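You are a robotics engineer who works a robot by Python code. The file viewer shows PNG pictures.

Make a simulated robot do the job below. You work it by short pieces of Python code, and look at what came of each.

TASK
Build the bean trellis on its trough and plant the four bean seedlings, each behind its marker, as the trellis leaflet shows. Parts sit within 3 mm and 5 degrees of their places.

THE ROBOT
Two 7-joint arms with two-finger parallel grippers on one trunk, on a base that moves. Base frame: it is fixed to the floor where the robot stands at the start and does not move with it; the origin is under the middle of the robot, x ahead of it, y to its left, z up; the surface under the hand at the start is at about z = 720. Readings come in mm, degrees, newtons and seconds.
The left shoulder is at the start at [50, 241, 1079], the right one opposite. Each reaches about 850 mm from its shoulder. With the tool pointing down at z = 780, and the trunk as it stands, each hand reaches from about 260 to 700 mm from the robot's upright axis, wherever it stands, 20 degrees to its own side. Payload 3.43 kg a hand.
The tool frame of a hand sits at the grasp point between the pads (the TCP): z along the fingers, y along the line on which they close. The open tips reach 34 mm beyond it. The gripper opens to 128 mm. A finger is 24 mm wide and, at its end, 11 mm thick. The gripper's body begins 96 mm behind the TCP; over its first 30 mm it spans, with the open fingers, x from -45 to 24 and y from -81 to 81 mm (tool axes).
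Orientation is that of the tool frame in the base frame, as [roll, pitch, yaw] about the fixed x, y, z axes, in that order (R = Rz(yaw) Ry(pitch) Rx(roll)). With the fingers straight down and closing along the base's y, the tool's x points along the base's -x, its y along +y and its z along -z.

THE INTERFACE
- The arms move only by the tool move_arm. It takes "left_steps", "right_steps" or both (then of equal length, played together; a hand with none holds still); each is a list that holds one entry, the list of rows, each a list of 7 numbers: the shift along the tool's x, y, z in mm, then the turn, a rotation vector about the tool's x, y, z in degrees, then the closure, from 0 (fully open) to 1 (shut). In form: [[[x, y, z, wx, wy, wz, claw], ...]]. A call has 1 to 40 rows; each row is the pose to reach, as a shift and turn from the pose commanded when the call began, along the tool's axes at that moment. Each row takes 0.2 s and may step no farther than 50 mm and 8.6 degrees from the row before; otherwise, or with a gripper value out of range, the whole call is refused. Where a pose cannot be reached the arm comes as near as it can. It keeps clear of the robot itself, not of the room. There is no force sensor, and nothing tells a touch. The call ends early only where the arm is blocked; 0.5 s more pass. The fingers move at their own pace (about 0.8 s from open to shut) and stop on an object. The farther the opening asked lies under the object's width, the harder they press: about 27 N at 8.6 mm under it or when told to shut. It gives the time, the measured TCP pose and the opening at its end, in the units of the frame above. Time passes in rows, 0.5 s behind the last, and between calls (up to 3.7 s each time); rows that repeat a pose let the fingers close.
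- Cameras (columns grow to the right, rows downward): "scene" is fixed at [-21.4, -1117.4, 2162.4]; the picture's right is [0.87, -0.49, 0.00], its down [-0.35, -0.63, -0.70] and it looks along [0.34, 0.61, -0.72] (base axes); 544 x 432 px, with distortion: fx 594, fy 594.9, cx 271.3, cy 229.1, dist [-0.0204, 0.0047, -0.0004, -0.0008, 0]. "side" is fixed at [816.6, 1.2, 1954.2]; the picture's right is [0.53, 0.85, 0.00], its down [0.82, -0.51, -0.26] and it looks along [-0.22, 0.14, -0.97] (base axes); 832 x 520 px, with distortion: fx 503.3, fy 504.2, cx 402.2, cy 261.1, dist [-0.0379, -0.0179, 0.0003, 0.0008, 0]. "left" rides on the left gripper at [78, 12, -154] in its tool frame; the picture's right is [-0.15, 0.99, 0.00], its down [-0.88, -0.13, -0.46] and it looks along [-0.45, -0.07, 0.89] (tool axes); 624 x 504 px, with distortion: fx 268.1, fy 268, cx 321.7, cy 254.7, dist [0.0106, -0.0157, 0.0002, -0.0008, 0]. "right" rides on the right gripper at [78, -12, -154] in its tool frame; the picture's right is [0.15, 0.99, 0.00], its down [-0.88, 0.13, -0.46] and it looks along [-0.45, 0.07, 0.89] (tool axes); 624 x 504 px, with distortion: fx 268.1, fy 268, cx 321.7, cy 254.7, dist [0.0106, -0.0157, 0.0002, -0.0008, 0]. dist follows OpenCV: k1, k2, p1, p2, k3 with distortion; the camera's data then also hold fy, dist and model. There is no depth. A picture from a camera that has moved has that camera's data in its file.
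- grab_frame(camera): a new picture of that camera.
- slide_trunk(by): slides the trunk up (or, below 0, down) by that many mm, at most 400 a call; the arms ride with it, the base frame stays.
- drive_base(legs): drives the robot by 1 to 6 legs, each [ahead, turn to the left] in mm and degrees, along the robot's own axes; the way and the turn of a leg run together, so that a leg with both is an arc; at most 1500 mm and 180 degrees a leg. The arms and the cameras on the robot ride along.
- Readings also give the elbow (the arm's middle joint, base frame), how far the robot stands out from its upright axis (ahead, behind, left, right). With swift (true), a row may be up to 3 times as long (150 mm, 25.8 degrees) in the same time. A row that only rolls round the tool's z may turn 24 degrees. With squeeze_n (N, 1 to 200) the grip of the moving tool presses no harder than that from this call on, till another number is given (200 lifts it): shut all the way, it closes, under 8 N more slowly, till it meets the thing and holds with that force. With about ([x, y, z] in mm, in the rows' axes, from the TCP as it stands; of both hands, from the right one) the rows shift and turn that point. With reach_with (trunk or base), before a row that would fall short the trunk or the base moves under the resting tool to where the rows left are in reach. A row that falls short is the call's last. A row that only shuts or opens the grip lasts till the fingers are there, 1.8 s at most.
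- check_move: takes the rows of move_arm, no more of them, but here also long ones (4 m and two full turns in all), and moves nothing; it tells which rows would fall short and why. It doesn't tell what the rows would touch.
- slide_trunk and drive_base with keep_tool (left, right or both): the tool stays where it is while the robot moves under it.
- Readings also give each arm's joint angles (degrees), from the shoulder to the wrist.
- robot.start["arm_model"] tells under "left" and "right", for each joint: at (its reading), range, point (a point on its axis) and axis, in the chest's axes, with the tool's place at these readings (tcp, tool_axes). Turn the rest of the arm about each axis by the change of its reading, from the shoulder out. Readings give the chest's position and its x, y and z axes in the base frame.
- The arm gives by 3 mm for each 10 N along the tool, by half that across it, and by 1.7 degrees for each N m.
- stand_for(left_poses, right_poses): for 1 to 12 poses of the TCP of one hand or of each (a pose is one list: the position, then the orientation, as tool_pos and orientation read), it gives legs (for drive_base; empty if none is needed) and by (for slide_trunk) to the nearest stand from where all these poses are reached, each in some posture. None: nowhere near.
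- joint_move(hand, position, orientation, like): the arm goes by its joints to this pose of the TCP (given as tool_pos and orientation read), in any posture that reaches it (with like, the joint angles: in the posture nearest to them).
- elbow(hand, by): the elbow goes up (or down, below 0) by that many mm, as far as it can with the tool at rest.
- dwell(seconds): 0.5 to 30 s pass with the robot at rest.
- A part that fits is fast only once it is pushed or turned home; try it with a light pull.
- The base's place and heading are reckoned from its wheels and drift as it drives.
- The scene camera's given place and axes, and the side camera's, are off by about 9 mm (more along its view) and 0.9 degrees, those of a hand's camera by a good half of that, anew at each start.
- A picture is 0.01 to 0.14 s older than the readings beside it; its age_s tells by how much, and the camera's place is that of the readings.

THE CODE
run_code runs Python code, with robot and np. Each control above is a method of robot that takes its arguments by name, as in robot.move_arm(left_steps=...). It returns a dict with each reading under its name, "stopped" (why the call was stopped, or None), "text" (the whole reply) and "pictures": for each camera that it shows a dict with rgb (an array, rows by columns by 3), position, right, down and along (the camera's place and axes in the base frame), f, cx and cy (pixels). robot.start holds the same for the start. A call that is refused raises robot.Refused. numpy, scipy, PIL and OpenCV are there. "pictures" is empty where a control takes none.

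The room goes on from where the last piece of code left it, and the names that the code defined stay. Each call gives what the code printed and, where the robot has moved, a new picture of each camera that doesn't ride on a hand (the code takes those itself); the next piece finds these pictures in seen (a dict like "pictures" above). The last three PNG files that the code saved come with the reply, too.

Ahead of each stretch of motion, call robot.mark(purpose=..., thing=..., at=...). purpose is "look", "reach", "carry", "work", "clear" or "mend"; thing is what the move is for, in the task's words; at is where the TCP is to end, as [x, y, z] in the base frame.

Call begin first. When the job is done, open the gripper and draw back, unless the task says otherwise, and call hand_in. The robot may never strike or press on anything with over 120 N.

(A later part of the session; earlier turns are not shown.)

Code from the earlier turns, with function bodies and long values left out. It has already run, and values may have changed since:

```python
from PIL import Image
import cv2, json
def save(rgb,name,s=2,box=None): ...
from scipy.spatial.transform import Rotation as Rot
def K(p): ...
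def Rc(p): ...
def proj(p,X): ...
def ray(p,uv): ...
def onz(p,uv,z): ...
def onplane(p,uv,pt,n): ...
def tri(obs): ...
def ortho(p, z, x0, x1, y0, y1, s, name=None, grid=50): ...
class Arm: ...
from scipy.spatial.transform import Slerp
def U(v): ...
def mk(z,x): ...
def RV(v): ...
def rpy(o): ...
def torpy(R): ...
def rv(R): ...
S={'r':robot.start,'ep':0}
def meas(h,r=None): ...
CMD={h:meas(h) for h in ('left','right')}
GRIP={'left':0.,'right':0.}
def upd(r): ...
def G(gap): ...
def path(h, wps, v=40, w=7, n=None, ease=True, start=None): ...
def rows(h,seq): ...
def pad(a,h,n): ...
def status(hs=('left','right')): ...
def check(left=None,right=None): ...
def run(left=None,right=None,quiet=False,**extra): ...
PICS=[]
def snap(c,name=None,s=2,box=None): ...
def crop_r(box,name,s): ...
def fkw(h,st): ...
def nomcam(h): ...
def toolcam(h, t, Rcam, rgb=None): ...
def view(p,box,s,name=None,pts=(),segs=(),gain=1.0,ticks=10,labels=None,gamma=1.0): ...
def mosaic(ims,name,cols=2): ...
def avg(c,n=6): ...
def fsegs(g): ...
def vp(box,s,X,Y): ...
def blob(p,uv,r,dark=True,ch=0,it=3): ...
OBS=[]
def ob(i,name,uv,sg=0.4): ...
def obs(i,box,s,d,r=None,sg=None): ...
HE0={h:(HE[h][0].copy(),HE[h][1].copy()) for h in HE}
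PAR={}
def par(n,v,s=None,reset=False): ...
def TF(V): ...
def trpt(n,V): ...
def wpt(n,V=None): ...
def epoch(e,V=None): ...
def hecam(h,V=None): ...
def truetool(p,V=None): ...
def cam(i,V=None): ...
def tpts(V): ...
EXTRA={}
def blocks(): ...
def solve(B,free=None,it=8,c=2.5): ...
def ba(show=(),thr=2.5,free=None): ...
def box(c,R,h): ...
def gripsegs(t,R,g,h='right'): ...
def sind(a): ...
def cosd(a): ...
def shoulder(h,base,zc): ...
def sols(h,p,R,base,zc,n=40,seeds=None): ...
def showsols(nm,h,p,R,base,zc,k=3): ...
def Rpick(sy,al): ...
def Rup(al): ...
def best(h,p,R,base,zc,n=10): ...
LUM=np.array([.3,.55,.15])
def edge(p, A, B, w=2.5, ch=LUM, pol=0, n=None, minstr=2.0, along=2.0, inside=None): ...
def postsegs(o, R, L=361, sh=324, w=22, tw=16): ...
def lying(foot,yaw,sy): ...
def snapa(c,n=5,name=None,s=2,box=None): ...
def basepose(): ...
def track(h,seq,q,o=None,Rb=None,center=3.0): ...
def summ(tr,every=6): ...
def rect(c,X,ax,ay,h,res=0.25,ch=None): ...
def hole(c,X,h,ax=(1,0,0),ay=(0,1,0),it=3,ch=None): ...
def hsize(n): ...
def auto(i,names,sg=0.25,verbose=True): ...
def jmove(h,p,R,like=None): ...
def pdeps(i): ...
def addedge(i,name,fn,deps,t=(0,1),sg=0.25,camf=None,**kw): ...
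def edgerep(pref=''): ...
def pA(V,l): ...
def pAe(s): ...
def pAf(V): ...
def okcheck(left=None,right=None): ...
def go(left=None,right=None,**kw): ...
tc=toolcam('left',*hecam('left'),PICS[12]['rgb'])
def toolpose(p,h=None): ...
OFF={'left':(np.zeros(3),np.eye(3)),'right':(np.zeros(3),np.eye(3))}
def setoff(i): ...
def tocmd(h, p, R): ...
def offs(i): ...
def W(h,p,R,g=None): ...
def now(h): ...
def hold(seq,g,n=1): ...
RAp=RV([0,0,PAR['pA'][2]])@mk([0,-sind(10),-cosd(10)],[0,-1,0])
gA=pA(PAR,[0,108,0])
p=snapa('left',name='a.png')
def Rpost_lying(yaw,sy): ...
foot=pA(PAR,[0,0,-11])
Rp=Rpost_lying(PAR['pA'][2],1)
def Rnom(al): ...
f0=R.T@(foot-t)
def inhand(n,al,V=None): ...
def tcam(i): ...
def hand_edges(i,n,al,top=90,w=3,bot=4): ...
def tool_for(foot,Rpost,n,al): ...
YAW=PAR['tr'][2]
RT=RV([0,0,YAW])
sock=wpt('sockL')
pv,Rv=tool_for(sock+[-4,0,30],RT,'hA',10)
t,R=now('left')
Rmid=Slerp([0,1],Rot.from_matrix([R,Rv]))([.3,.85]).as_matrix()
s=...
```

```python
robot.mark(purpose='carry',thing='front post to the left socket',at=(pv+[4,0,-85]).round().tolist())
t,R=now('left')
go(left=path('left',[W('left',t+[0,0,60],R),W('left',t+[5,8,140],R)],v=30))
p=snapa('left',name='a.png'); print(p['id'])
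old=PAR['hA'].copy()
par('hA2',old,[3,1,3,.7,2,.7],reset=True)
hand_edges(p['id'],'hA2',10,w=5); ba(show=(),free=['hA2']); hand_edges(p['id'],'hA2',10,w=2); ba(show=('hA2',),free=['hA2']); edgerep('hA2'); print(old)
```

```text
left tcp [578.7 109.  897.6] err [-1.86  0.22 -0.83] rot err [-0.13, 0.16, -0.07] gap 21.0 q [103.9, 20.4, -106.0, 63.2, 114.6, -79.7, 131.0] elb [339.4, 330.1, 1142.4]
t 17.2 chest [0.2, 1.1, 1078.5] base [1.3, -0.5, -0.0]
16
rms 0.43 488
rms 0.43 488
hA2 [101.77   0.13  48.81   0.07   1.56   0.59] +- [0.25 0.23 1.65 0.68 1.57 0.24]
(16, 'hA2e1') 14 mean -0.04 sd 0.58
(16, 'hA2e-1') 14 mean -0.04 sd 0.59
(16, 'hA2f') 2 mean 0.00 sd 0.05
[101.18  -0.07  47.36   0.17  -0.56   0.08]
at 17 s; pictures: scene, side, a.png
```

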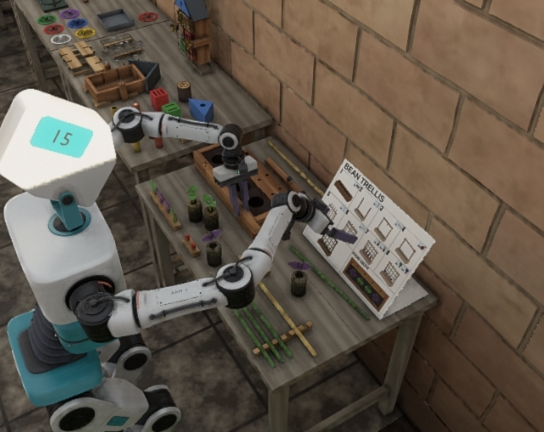

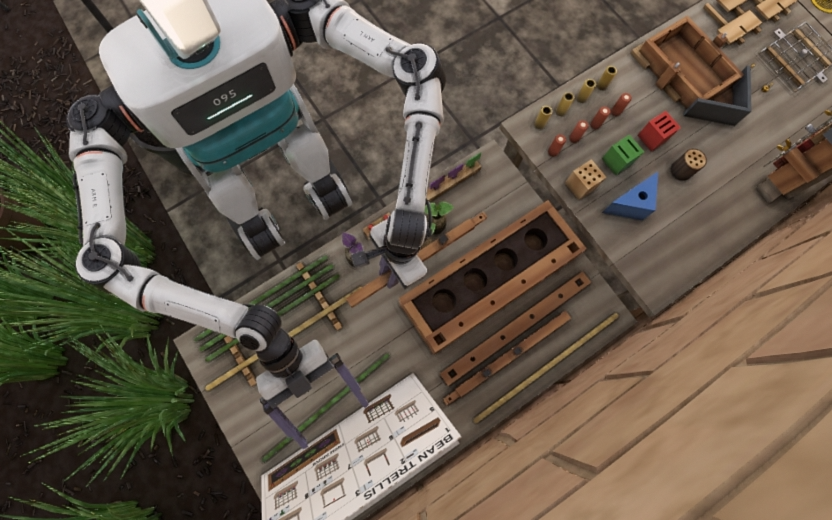

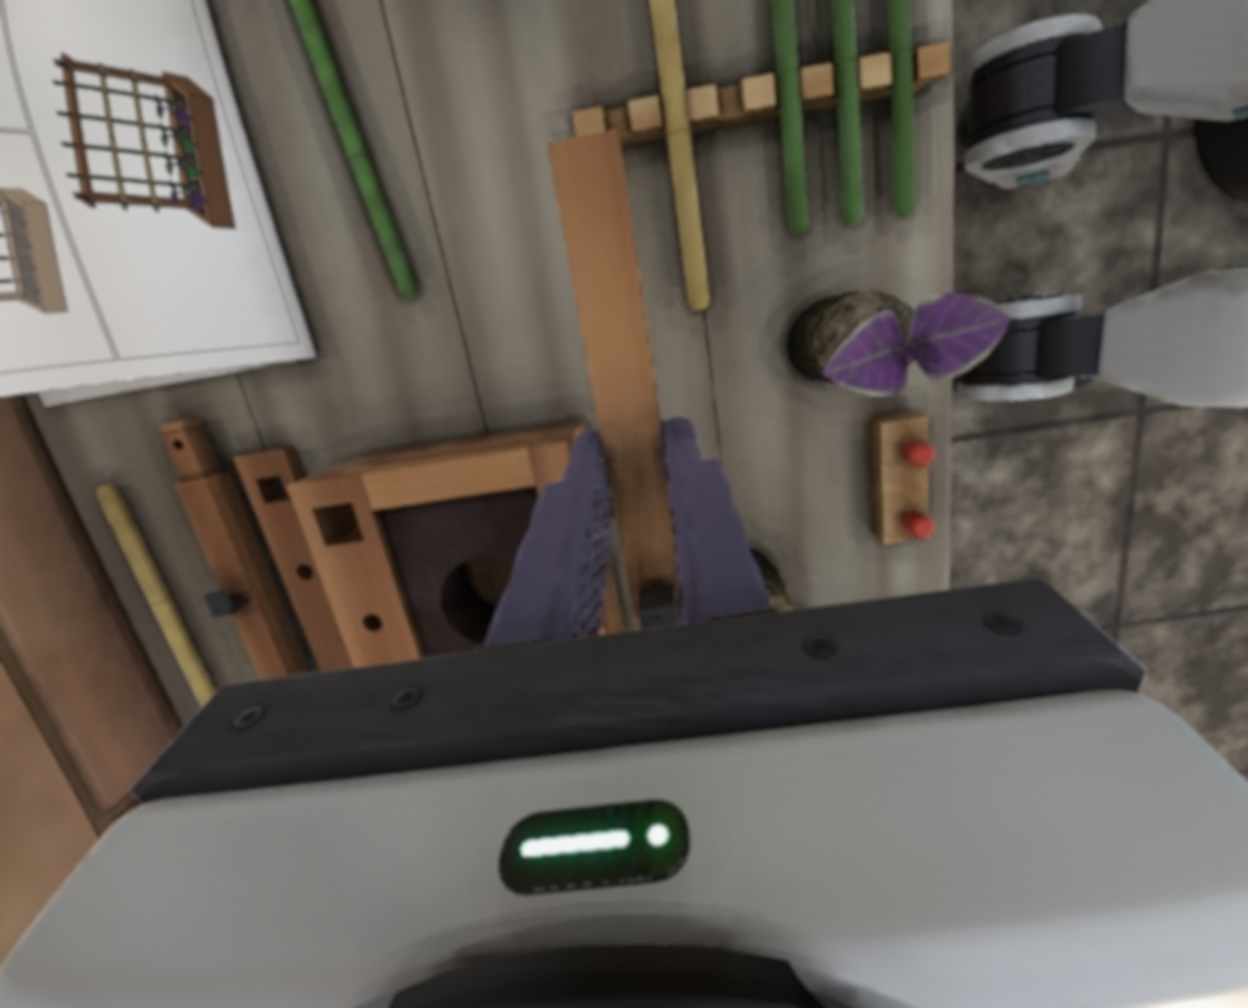

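```python
def drop(pref):
    for k in [k for k in EXTRA if isinstance(k,tuple) and k[1].startswith(pref)]: EXTRA.pop(k)
drop('hA2'); PAR.pop('hA2')
auto(16,['sockR','c1','sqR','r1','tenB']); ob(16,'lBL',(158,178.3),.7); ba(show=('tr','n16'))
OFF['left']=(np.zeros(3),np.eye(3))
sock=wpt('sockL'); pv,Rv=tool_for(sock+[0,0,18],RT,'hA',10)
t,R=now('left')
Rmid=Slerp([0,1],Rot.from_matrix([R,Rv]))([.3,.85]).as_matrix()
s=path('left',[W('left',[620,240,1000],Rmid[0]),W('left',[697,470,985],Rmid[1]),W('left',pv,Rv)],v=36,w=6.5)
go(left=s)
p=snapa('left',name='a.png'); print(p['id']); snapa('side',8); snapa('scene',8)
```

```text
sockR d [-1.1  -0.38] area 460  0.80
   c1 d [-1.09 -0.39] area 92  0.84
   sqR d [-1.19 -0.52] area 281  0.80
   r1 d [-1.57 -0.49] area 103  0.79
   tenB d [-1.26 -0.17] area 30  0.73
rms 0.38 470
tr [742.68 329.58   1.58 798.64 194.91  90.   119.91] +- [0.58 0.57 0.07 0.89 0.34 0.17 0.28]
trb [0.31 0.23] +- [0.22 0.31]
n16 [ 0.54  0.16  0.28  0.02 -0.04 -0.  ] +- [0.48 0.45 0.57 0.09 0.08 0.08]
left tcp [709.2 523.8 923.1] err [ 0.29  0.06 -1.68] rot err [0.2, 0.06, 0.15] gap 21.0 q [69.2, 66.4, -80.9, 70.6, -20.9, -6.1, 107.5] elb [182.6, 515.1, 1033.1]
t 21.7 chest [0.5, 0.5, 1079.6] base [1.3, -0.5, -0.0]
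17
at 22 s; pictures: scene, side, a.png
```

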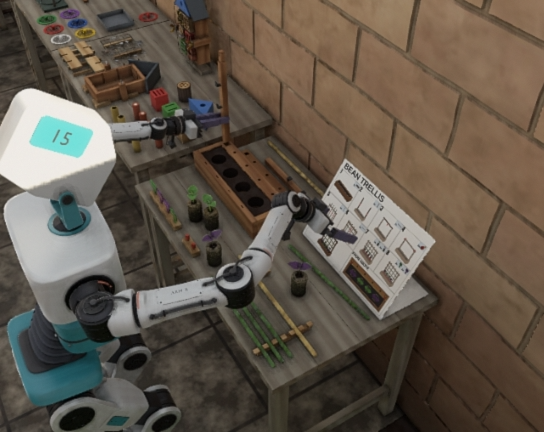

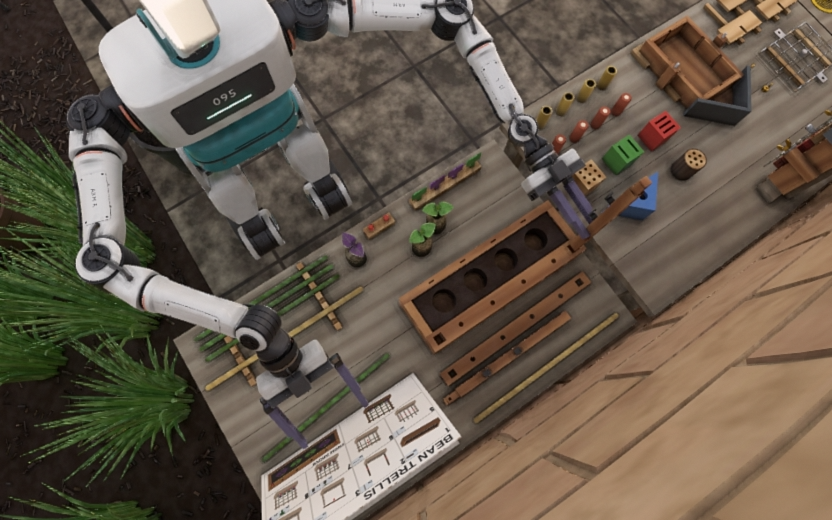

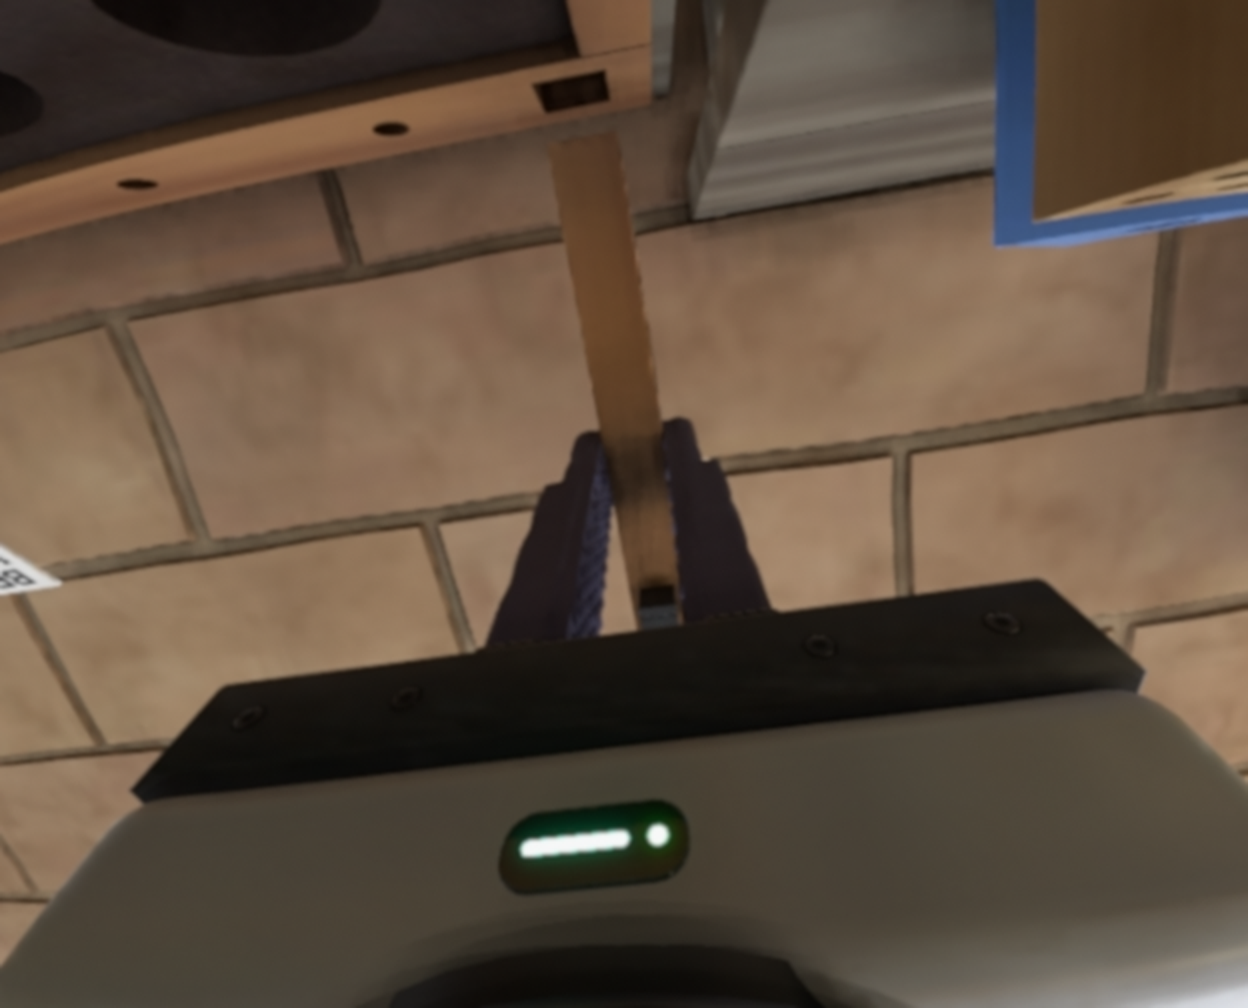

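```python
par('sw',[22.3],1)
def sockedge(n,k):
    def fn(V):
        o=trpt(n,V); R=TF(V)[1]; h=V['sw'][0]/2; a=[(-1,-1),(-1,1),(1,1),(1,-1)]
        A=np.array([*a[k],0.]); B=np.array([*a[(k+1)%4],0.]); return o+R@(h*(A*.85+B*.15)),o+R@(h*(A*.15+B*.85))
    return fn
def sockedges(i,n,ks=range(4),w=2.5,sg=.25):
    OBS[:]=[o for o in OBS if not(o[0]==i and o[1]==n)]
    for k in ks:
        A,B=sockedge(n,k)(PAR); addedge(i,n+str(k),sockedge(n,k),['tr','trb','sw'],pol=-1,ch=np.array([1,.3,0]),inside=U(wpt(n)-(A+B)/2)*.5,w=w,sg=sg,n=3)
auto(17,['c3','c4'])
for it in range(2):
    sockedges(17,'sockL',w=3.5-it)
    for i in (4,11,12,16): sockedges(i,'sockR',w=2)
    ba(show=('he_l','tr','sw','n17') if it else ())
edgerep('sock')
t,R=truetool(PICS[17]); o,Rp=inhand('hA',10); foot=t+R@o; Rw=R@Rp
print('foot rel socket',RT.T@(foot-wpt('sockL')),'tilt',rv(Rw@RT.T))
sg=postsegs(foot,Rw,L=368,sh=332)+[{'s':s,'c':(255,0,0,200)} for s in box(wpt('sockL'),RT,[11.15,11.15,0])]
view(cam(17),(250,20,330,100),12,'a.png',segs=sg,gamma=.8)
mosaic([view(cam(18),(555,170,665,265),10,segs=sg,gamma=.8),view(cam(19),(205,45,250,155),10,segs=sg,gamma=.8)],'b.png')
mosaic([view(cam(18),(555,170,665,265),10,gamma=.8),view(cam(19),(205,45,250,155),10,gamma=.8)],'c.png')
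```

```text
c3 d [ 4.14 -2.78] area 98  0.79
   c4 d [ 4.   -1.56] area 95  0.86
no edge 17 sockL0
rms 0.39 523
rms 0.39 526
he_left [-1.16  1.01 -6.75 -0.45 -0.74  0.69] +- [0.38 0.23 0.5  0.06 0.08 0.05]
tr [743.01 329.31   1.55 799.56 194.82  89.95 120.13] +- [0.49 0.38 0.07 0.55 0.25 0.13 0.24]
trb [0.05 0.12] +- [0.18 0.29]
sw [21.7] +- [0.09]
n17 [-0.51  0.21 -0.17 -0.   -0.03 -0.03] +- [0.53 0.53 0.54 0.07 0.1  0.09]
(17, 'sockL1') 3 mean 0.11 sd 0.05
(17, 'sockL2') 3 mean -0.26 sd 0.07
(17, 'sockL3') 3 mean 0.13 sd 0.07
(4, 'sockR0') 3 mean -0.02 sd 0.03
(4, 'sockR1') 3 mean 0.07 sd 0.02
(4, 'sockR2') 3 mean 0.06 sd 0.06
(4, 'sockR3') 3 mean 0.10 sd 0.05
(11, 'sockR0') 3 mean -0.14 sd 0.05
(11, 'sockR1') 3 mean -0.16 sd 0.02
(11, 'sockR2') 3 mean -0.08 sd 0.01
(11, 'sockR3') 3 mean -0.13 sd 0.02
(12, 'sockR0') 3 mean 0.11 sd 0.04
(12, 'sockR1') 3 mean 0.09 sd 0.03
(12, 'sockR2') 3 mean 0.07 sd 0.02
(12, 'sockR3') 3 mean 0.10 sd 0.06
(16, 'sockR0') 3 mean -0.04 sd 0.06
(16, 'sockR1') 3 mean -0.11 sd 0.04
(16, 'sockR2') 3 mean 0.01 sd 0.01
(16, 'sockR3') 3 mean -0.10 sd 0.03
(17, 'sockL0') 3 mean -0.23 sd 0.04
foot rel socket [-0.22  1.17 15.72] tilt [ 0.24 -0.11  0.11]
at 22 s; pictures: a.png
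```

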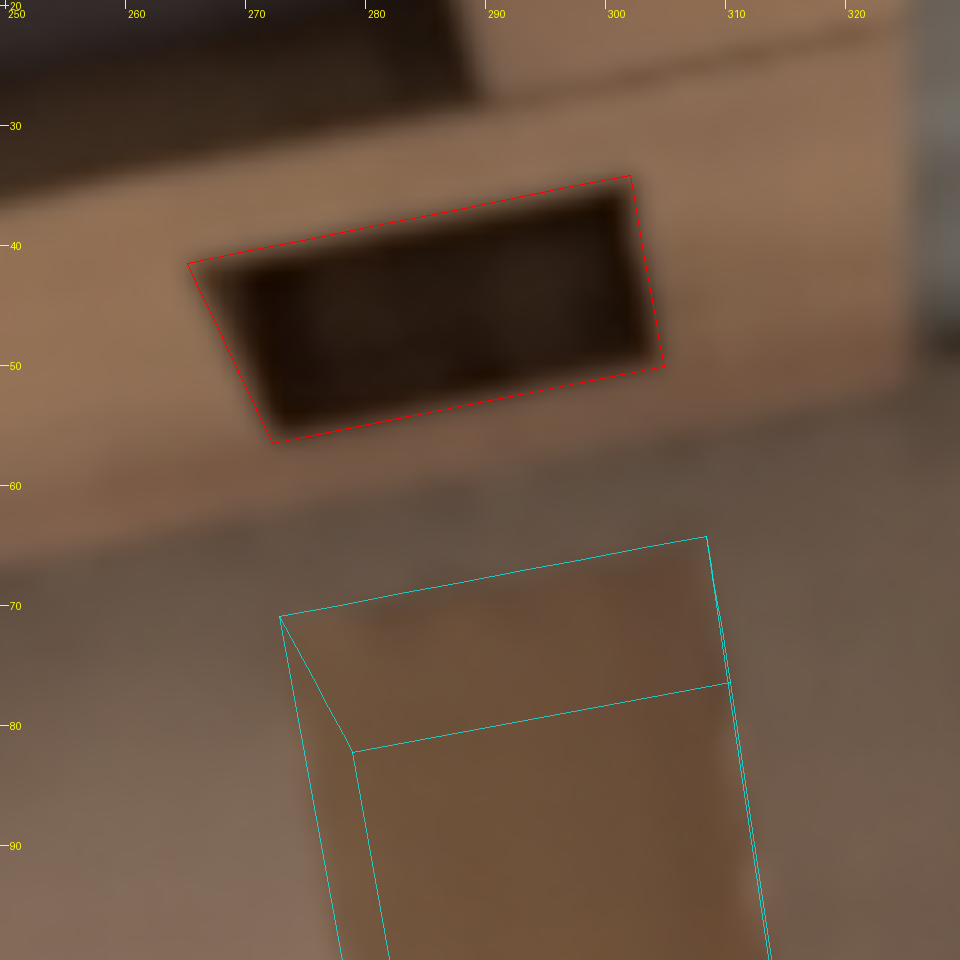

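View /workdir/runs/start0/b.png

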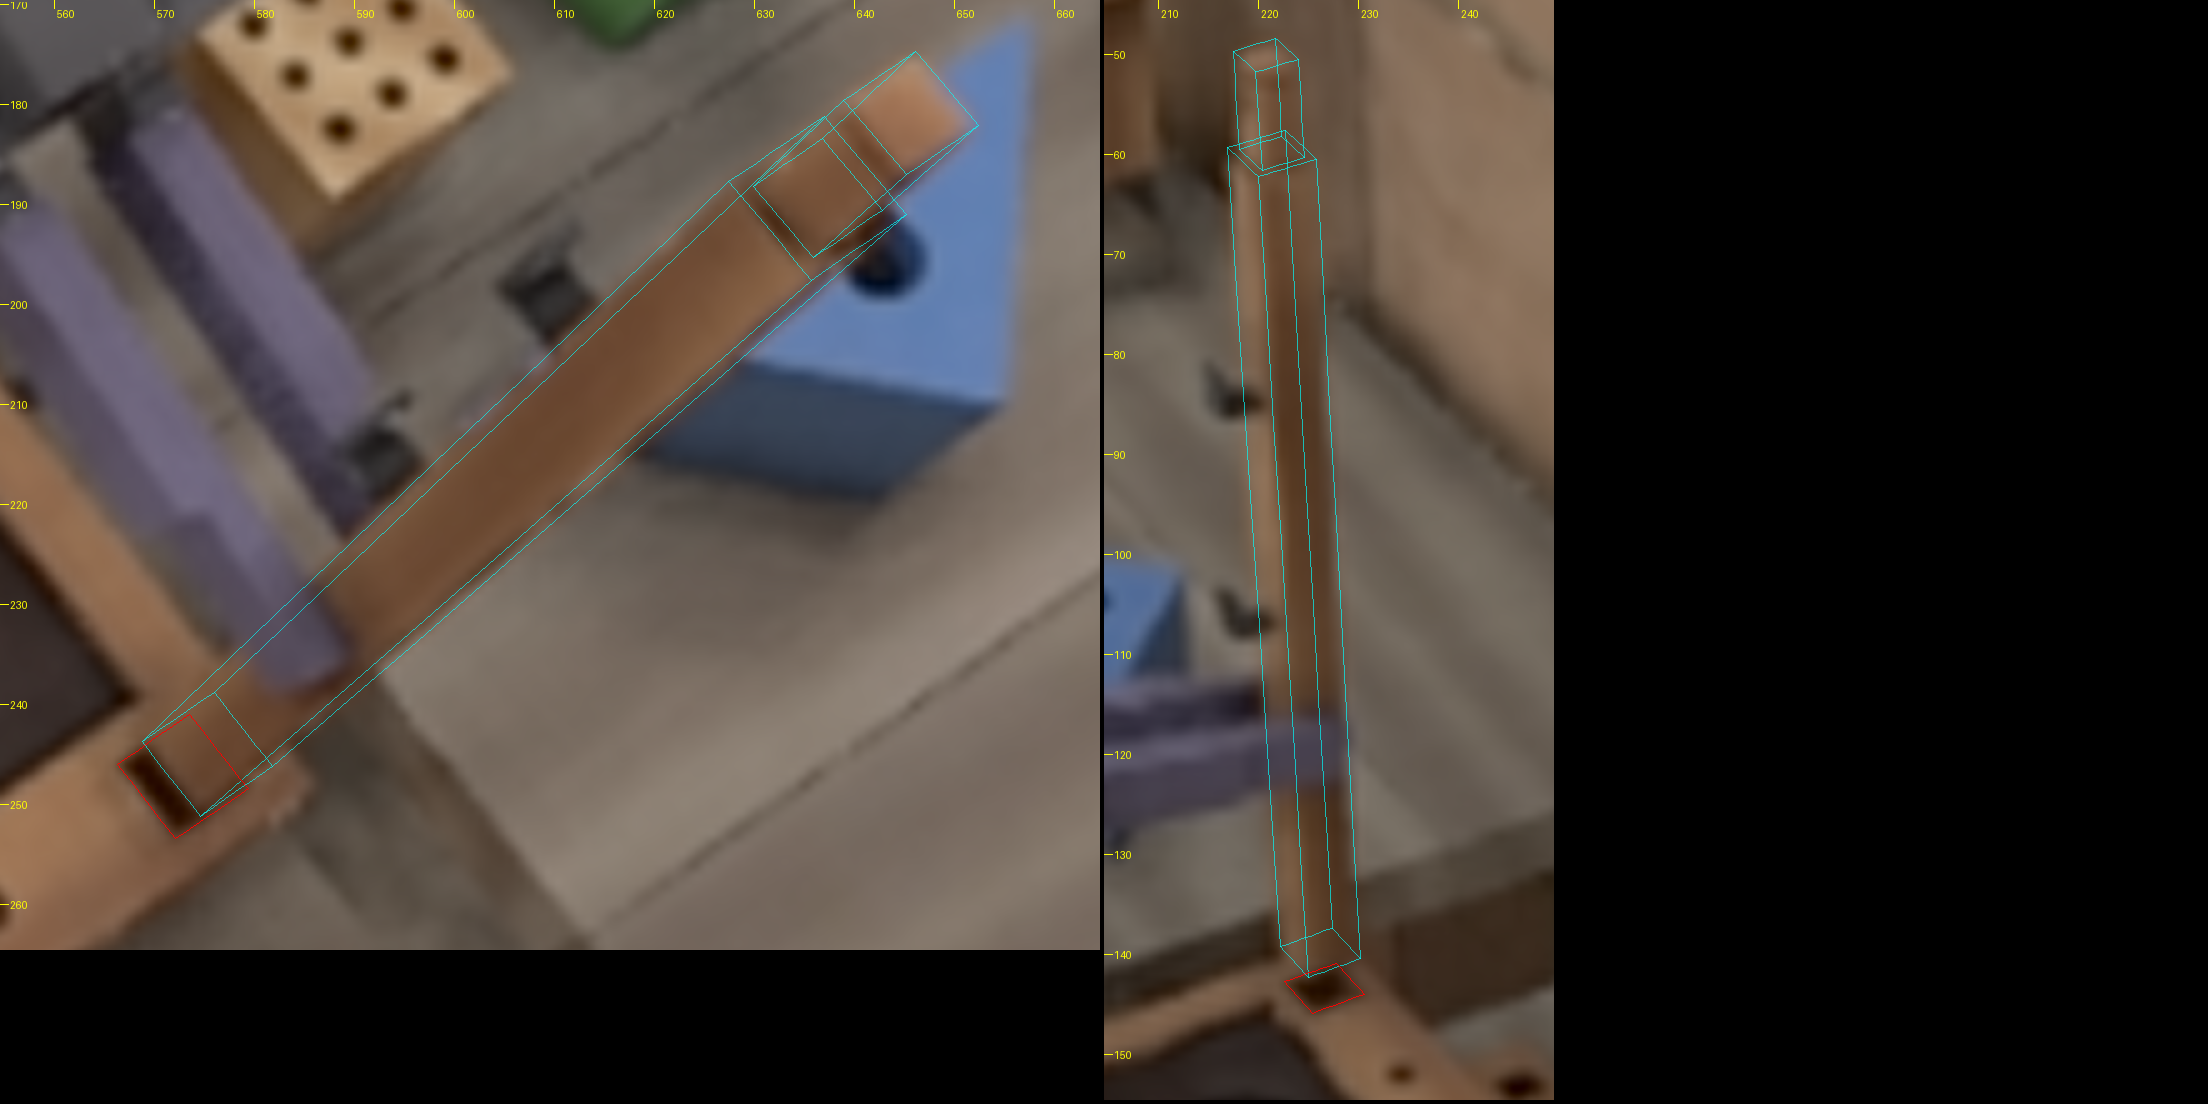

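View /workdir/runs/start0/c.png

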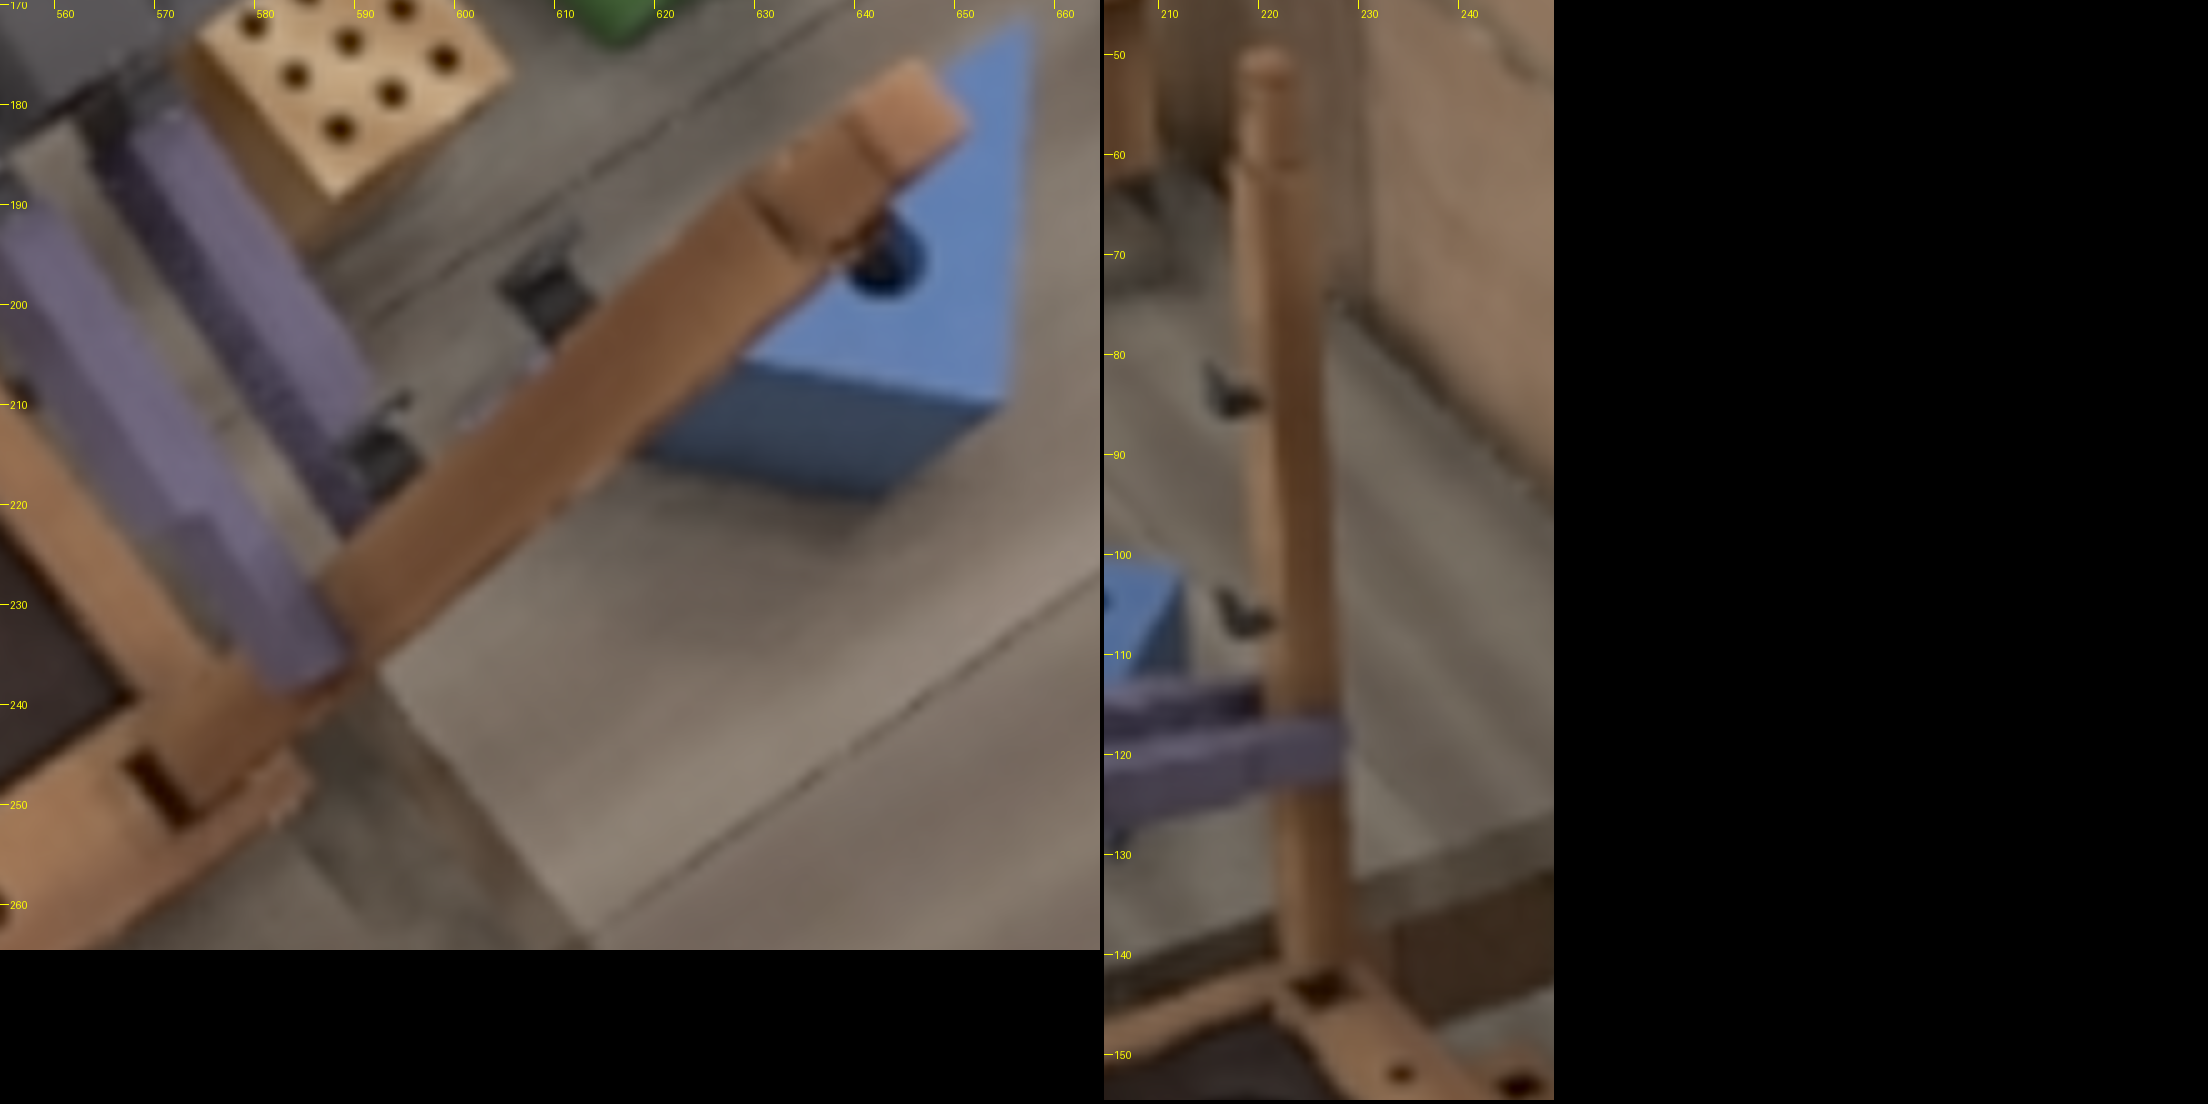

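```python
def mosaic(ims,name,cols=2):
    w=max(i.width for i in ims); h=max(i.height for i in ims); n=len(ims); rws=(n+cols-1)//cols
    M=Image.new('RGB',((w+4)*cols,(h+4)*rws))
    for k,i in enumerate(ims): M.paste(i,((k%cols)*(w+4),(k//cols)*(h+4)))
    if max(M.size)>1900: f=1900/max(M.size); M=M.resize((int(M.width*f),int(M.height*f)),Image.LANCZOS)
    M.save(name)
def at(c,X,r,s,**kw):
    u,v=proj(c,X); return view(c,(u-r,v-r,u+r,v+r),s,**kw)
setoff(17); YAW=PAR['tr'][2]; RT=RV([0,0,YAW])
pv,Rv=tool_for(wpt('sockL')+RT@[0,-0.2,2.5],RT,'hA',10)
go(left=path('left',[W('left',pv,Rv)],v=10))
p=snapa('left'); i=p['id']; snapa('side',8)
auto(i,['c3','c4']); sockedges(i,'sockL',ks=[0],w=2.5); ba(free=['n%d'%i],show=('n',))
t,R=truetool(p); o,Rp=inhand('hA',10); foot=t+R@o; Rw=R@Rp
print('foot rel socket',RT.T@(foot-wpt('sockL')),'tilt',rv(Rw@RT.T))
sg=postsegs(foot,Rw,L=368,sh=332)+[{'s':s,'c':(255,0,0,200)} for s in box(wpt('sockL'),RT,[11.15,11.15,0])]
mosaic([at(cam(i),foot,32,12,segs=sg,gamma=.8),at(cam(i),foot,32,12,gamma=.8),at(cam(i+1),foot,16,24,segs=sg,gamma=.8),at(cam(i+1),foot,16,24,gamma=.8)],'a.png')
```

```text
left tcp [709.3 522.7 911.2] err [-0.08 -0.21 -0.41] rot err [0.03, 0.24, 0.13] gap 21.0 q [65.2, 65.6, -76.9, 69.9, -22.8, -5.8, 107.9] elb [182.2, 514.0, 1022.1]
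t 22.7 chest [0.6, 0.6, 1079.6] base [1.3, -0.5, -0.0]
   c3 d [ 3.67 -2.64] area 101  0.73
   c4 d [ 3.25 -1.12] area 98  0.82
rms 0.39 533
n20 [-0.35  0.12 -0.91  0.03  0.02 -0.01] +- [0.47 0.27 0.18 0.06 0.1  0.09]
foot rel socket [-1.06 -0.63  2.55] tilt [-0.09  0.26  0.1 ]
at 23 s; pictures: scene, side, a.png
```

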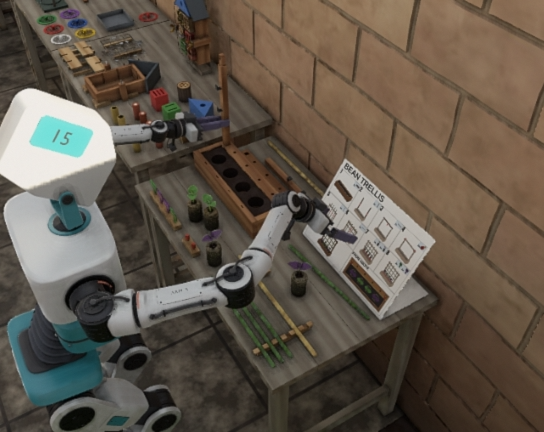

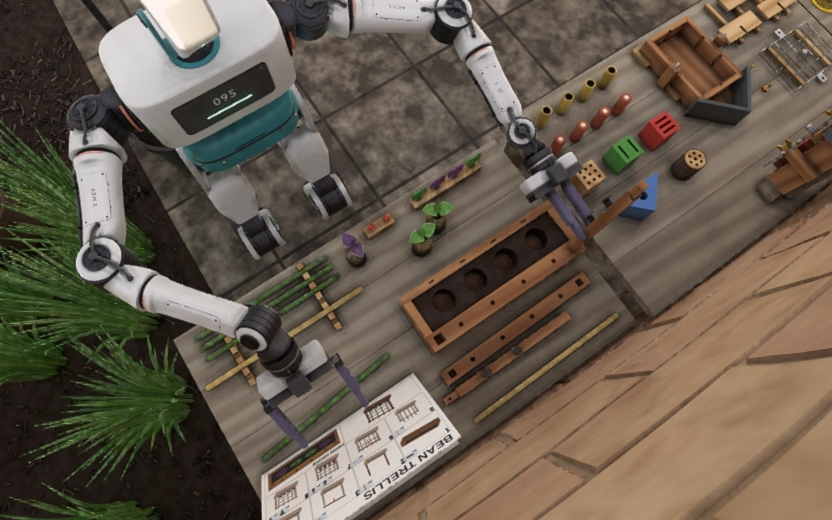

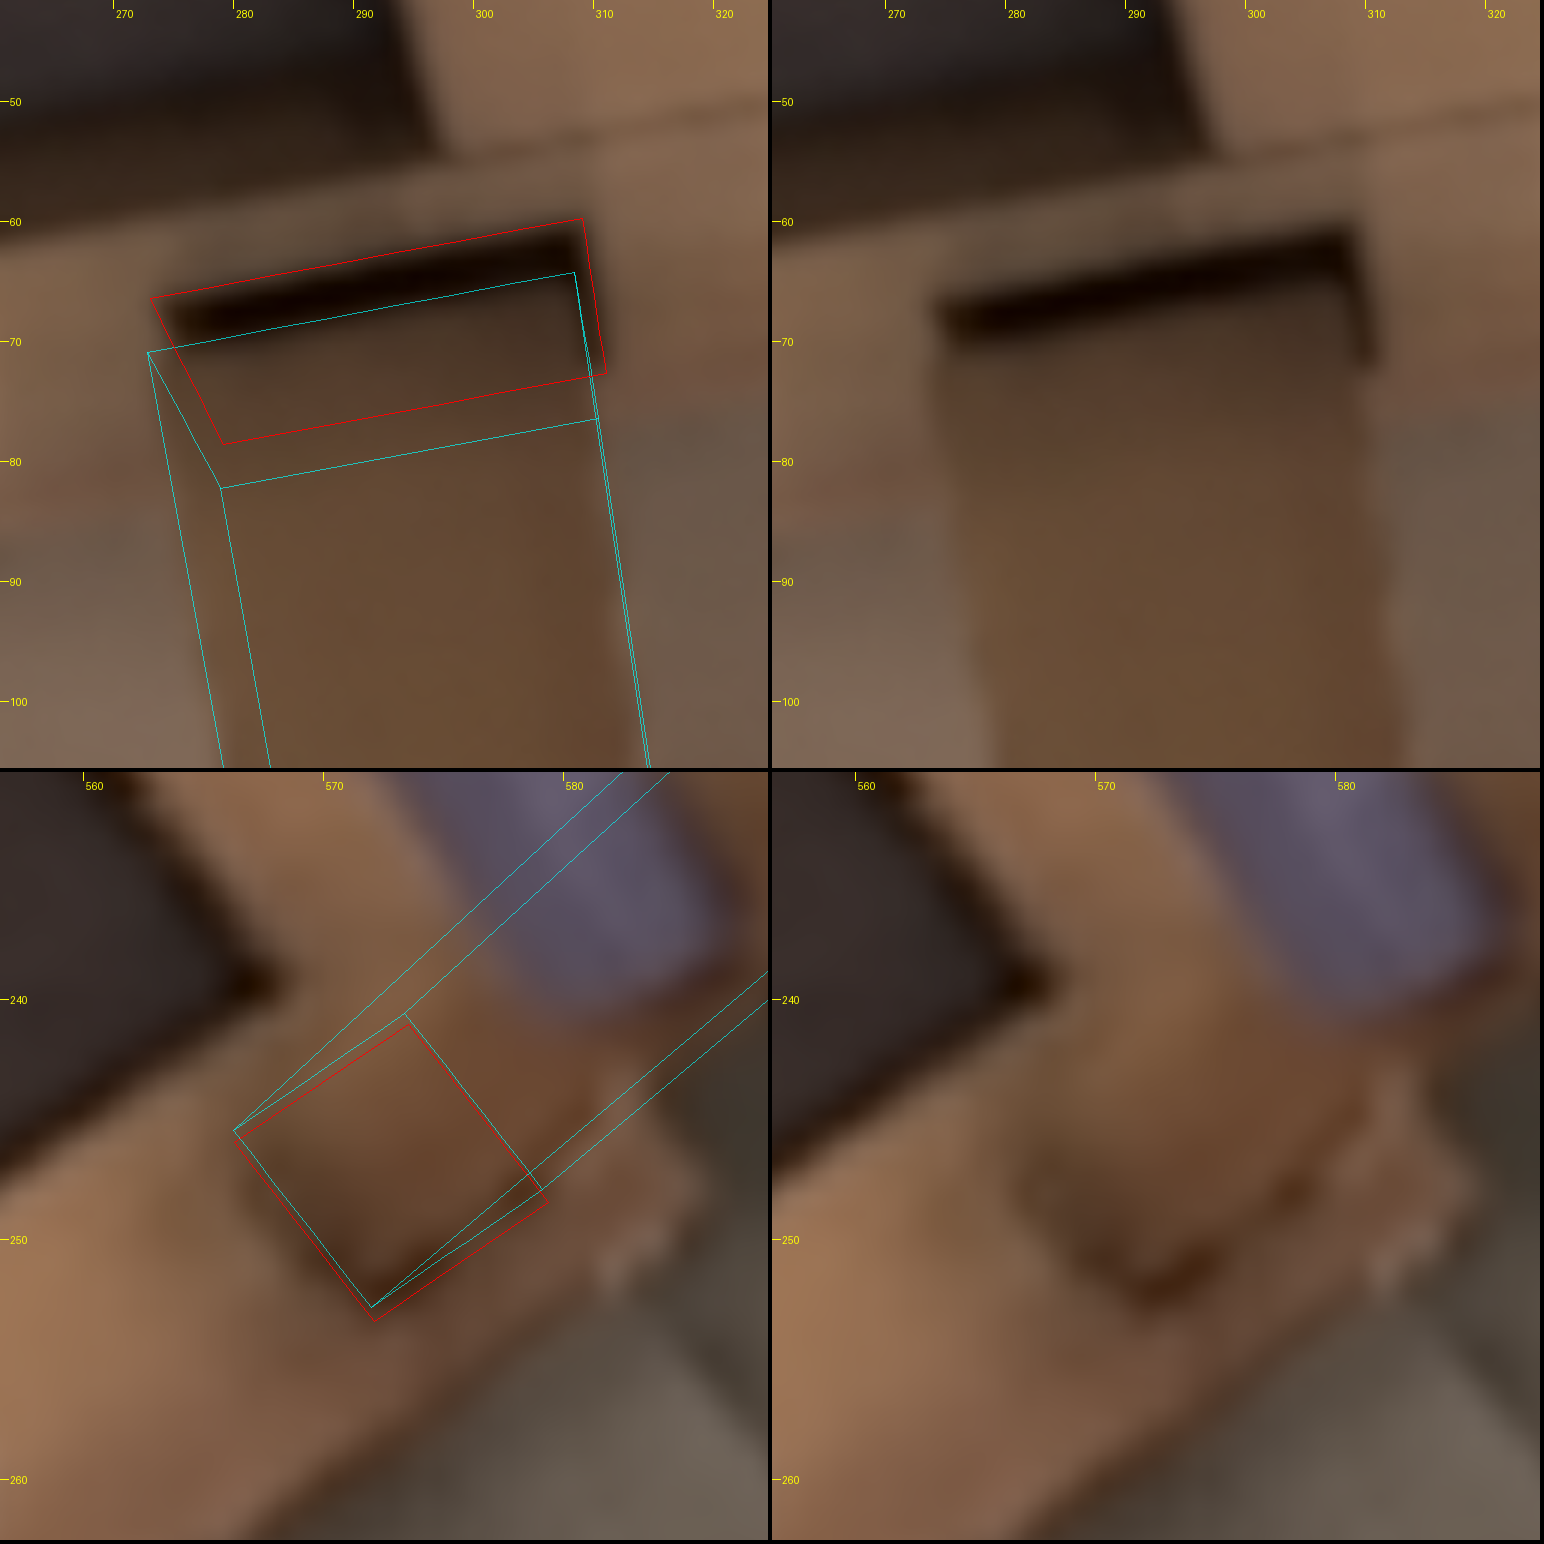

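```python
def nud(h,d,rot=None,about=None,start=None,g=None):
    # d, rot in true world axes; about: point in tool frame that the turn keeps
    te,Re=epoch(S['ep']); p,R=start[:2] if start else CMD[h]; d=Re.T@np.array(d,float)
    R2=R if rot is None else RV(Re.T@np.array(rot,float))@R
    a=np.zeros(3) if about is None else np.array(about,float)
    return (p+d+R@a-R2@a,R2,(start[2] if start else GRIP[h]) if g is None else g)
o,Rp=inhand('hA',10)
a=nud('left',RT@[1.0,0.6,-1.0]); b=nud('left',RT@[1.0,0.6,-3.2]); c=nud('left',RT@[1.0,0.6,-5.5])
go(left=[a,a,b,c])
def postlook(n,al,sock,holes,name='a.png',edges=True):
    p=snapa('left'); i=p['id']; snapa('side',6)
    auto(i,holes); ba(free=['n%d'%i],show=('n',))
    t,R=truetool(p); o,Rp=inhand(n,al); foot=t+R@o; Rw=R@Rp
    print('pic',i,'foot rel socket',RT.T@(foot-wpt(sock)),'tilt',rv(Rw@RT.T))
    sg=postsegs(foot,Rw,L=368,sh=332)+[{'s':s,'c':(255,0,0,200)} for s in box(wpt(sock),RT,[11.15,11.15,0])]
    X=wpt(sock)
    mosaic([at(cam(i),X,32,10,segs=sg,gamma=.8),at(cam(i),X,32,10,gamma=.8),at(cam(i+1),X,16,20,gamma=.8),at(cam(i+1),foot+Rw@[0,0,355],16,20,segs=sg,gamma=.8)],name)
    return i
i=postlook('hA',10,'sockL',['c3','c4'])
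```

```text
left tcp [711.2 523.5 905.5] err [ 0.83 -0.03 -0.61] rot err [0.19, 0.05, 0.51] gap 21.0 q [62.9, 64.8, -74.1, 69.0, -24.2, -5.5, 107.9] elb [185.0, 514.7, 1018.0]
t 23.9 chest [0.7, 0.6, 1079.6] base [1.3, -0.5, -0.0]
   c3 d [ 3.52 -1.41] area 101  0.72
   c4 d [ 3.29 -0.62] area 94  0.82
rms 0.39 537
n22 [-1.01 -0.17 -0.58  0.02  0.04 -0.07] +- [0.48 0.29 0.22 0.08 0.1  0.09]
pic 22 foot rel socket [ 0.59  0.01 -2.57] tilt [0.02 0.13 0.21]
at 24 s; pictures: scene, side, a.png
```

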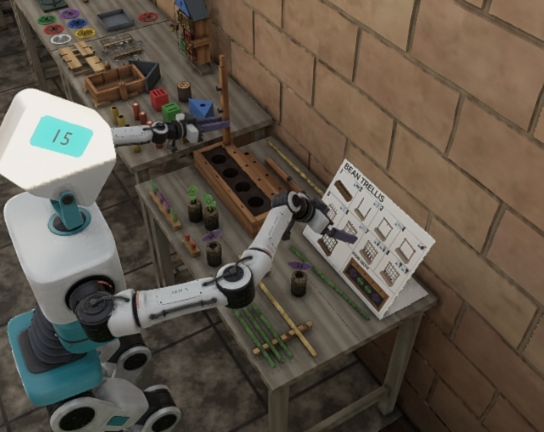

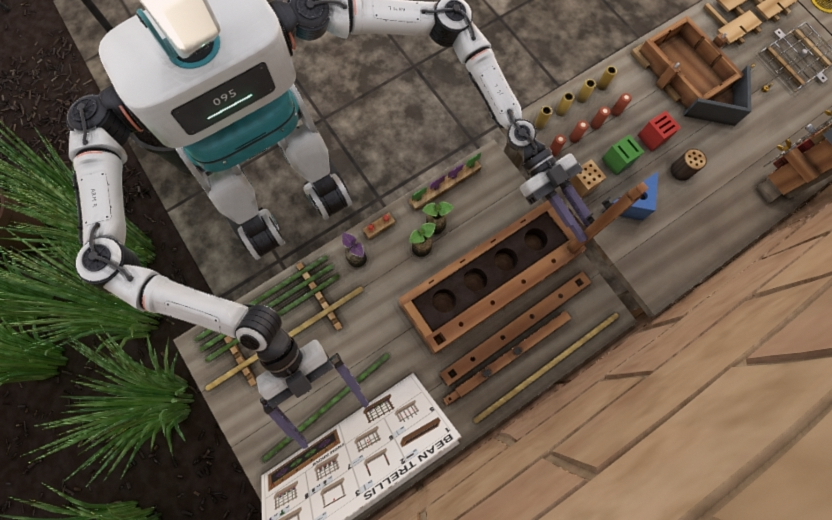

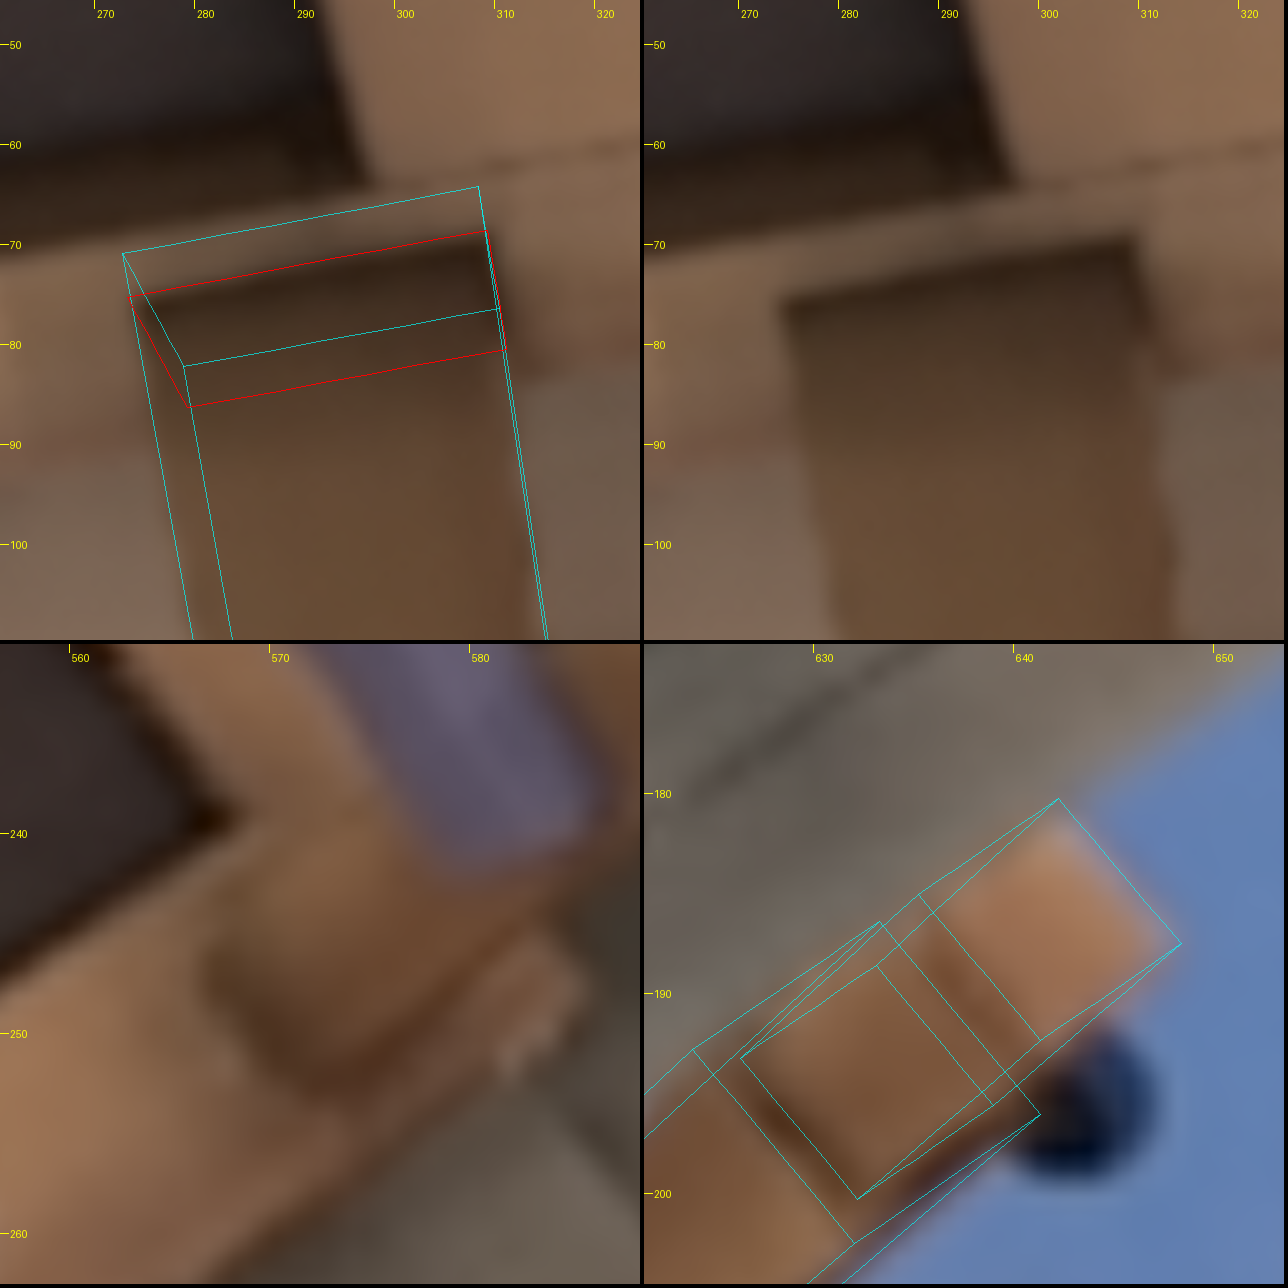

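```python
def shift(i,j,bx):
    a=np.asarray(PICS[i]['rgb'],np.float32)@LUM.astype(np.float32); b=np.asarray(PICS[j]['rgb'],np.float32)@LUM.astype(np.float32)
    x0,y0,x1,y1=bx; m=10; s=4
    T=cv2.resize(a[y0:y1,x0:x1],None,fx=s,fy=s,interpolation=cv2.INTER_CUBIC); I=cv2.resize(b[y0-m:y1+m,x0-m:x1+m],None,fx=s,fy=s,interpolation=cv2.INTER_CUBIC)
    r=cv2.matchTemplate(I,T,cv2.TM_CCOEFF_NORMED); iy,ix=np.unravel_index(r.argmax(),r.shape); return ix/s-m,iy/s-m,round(float(r.max()),2)
print(shift(17,22,(319,280,337,303)))
robot.mark(purpose='work',thing='press the front post into the left socket',at=(now('left')[0]+[0,0,-45]).round().tolist())
go(left=path('left',[nud('left',[-0.3,0,-25])],v=7))
i=postlook('hA',10,'sockL',['c3','c4']); print(shift(17,i,(319,280,337,303)))
```

```text
(np.float64(0.0), np.float64(0.0), 1.0)
left tcp [710.3 523.5 880.1] err [ 0.23 -0.03 -1.01] rot err [0.12, -0.06, 0.32] gap 21.0 q [53.0, 61.8, -62.2, 66.4, -29.8, -3.8, 107.5] elb [185.8, 506.8, 989.1]
t 25.2 chest [0.8, 0.6, 1079.6] base [1.3, -0.5, -0.0]
   c3 d [ 4.65 -1.97] area 114  0.45
   c4 d [ 2.91 -0.2 ] area 115  0.55
rms 0.39 541
n24 [-1.04 -0.49 -0.3   0.06  0.03 -0.09] +- [0.48 0.28 0.2  0.08 0.1  0.09]
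pic 24 foot rel socket [  0.09  -0.02 -27.72] tilt [-0.    0.04  0.13]
(np.float64(0.0), np.float64(-0.25), 1.0)
at 25 s; pictures: scene, side, a.png
```

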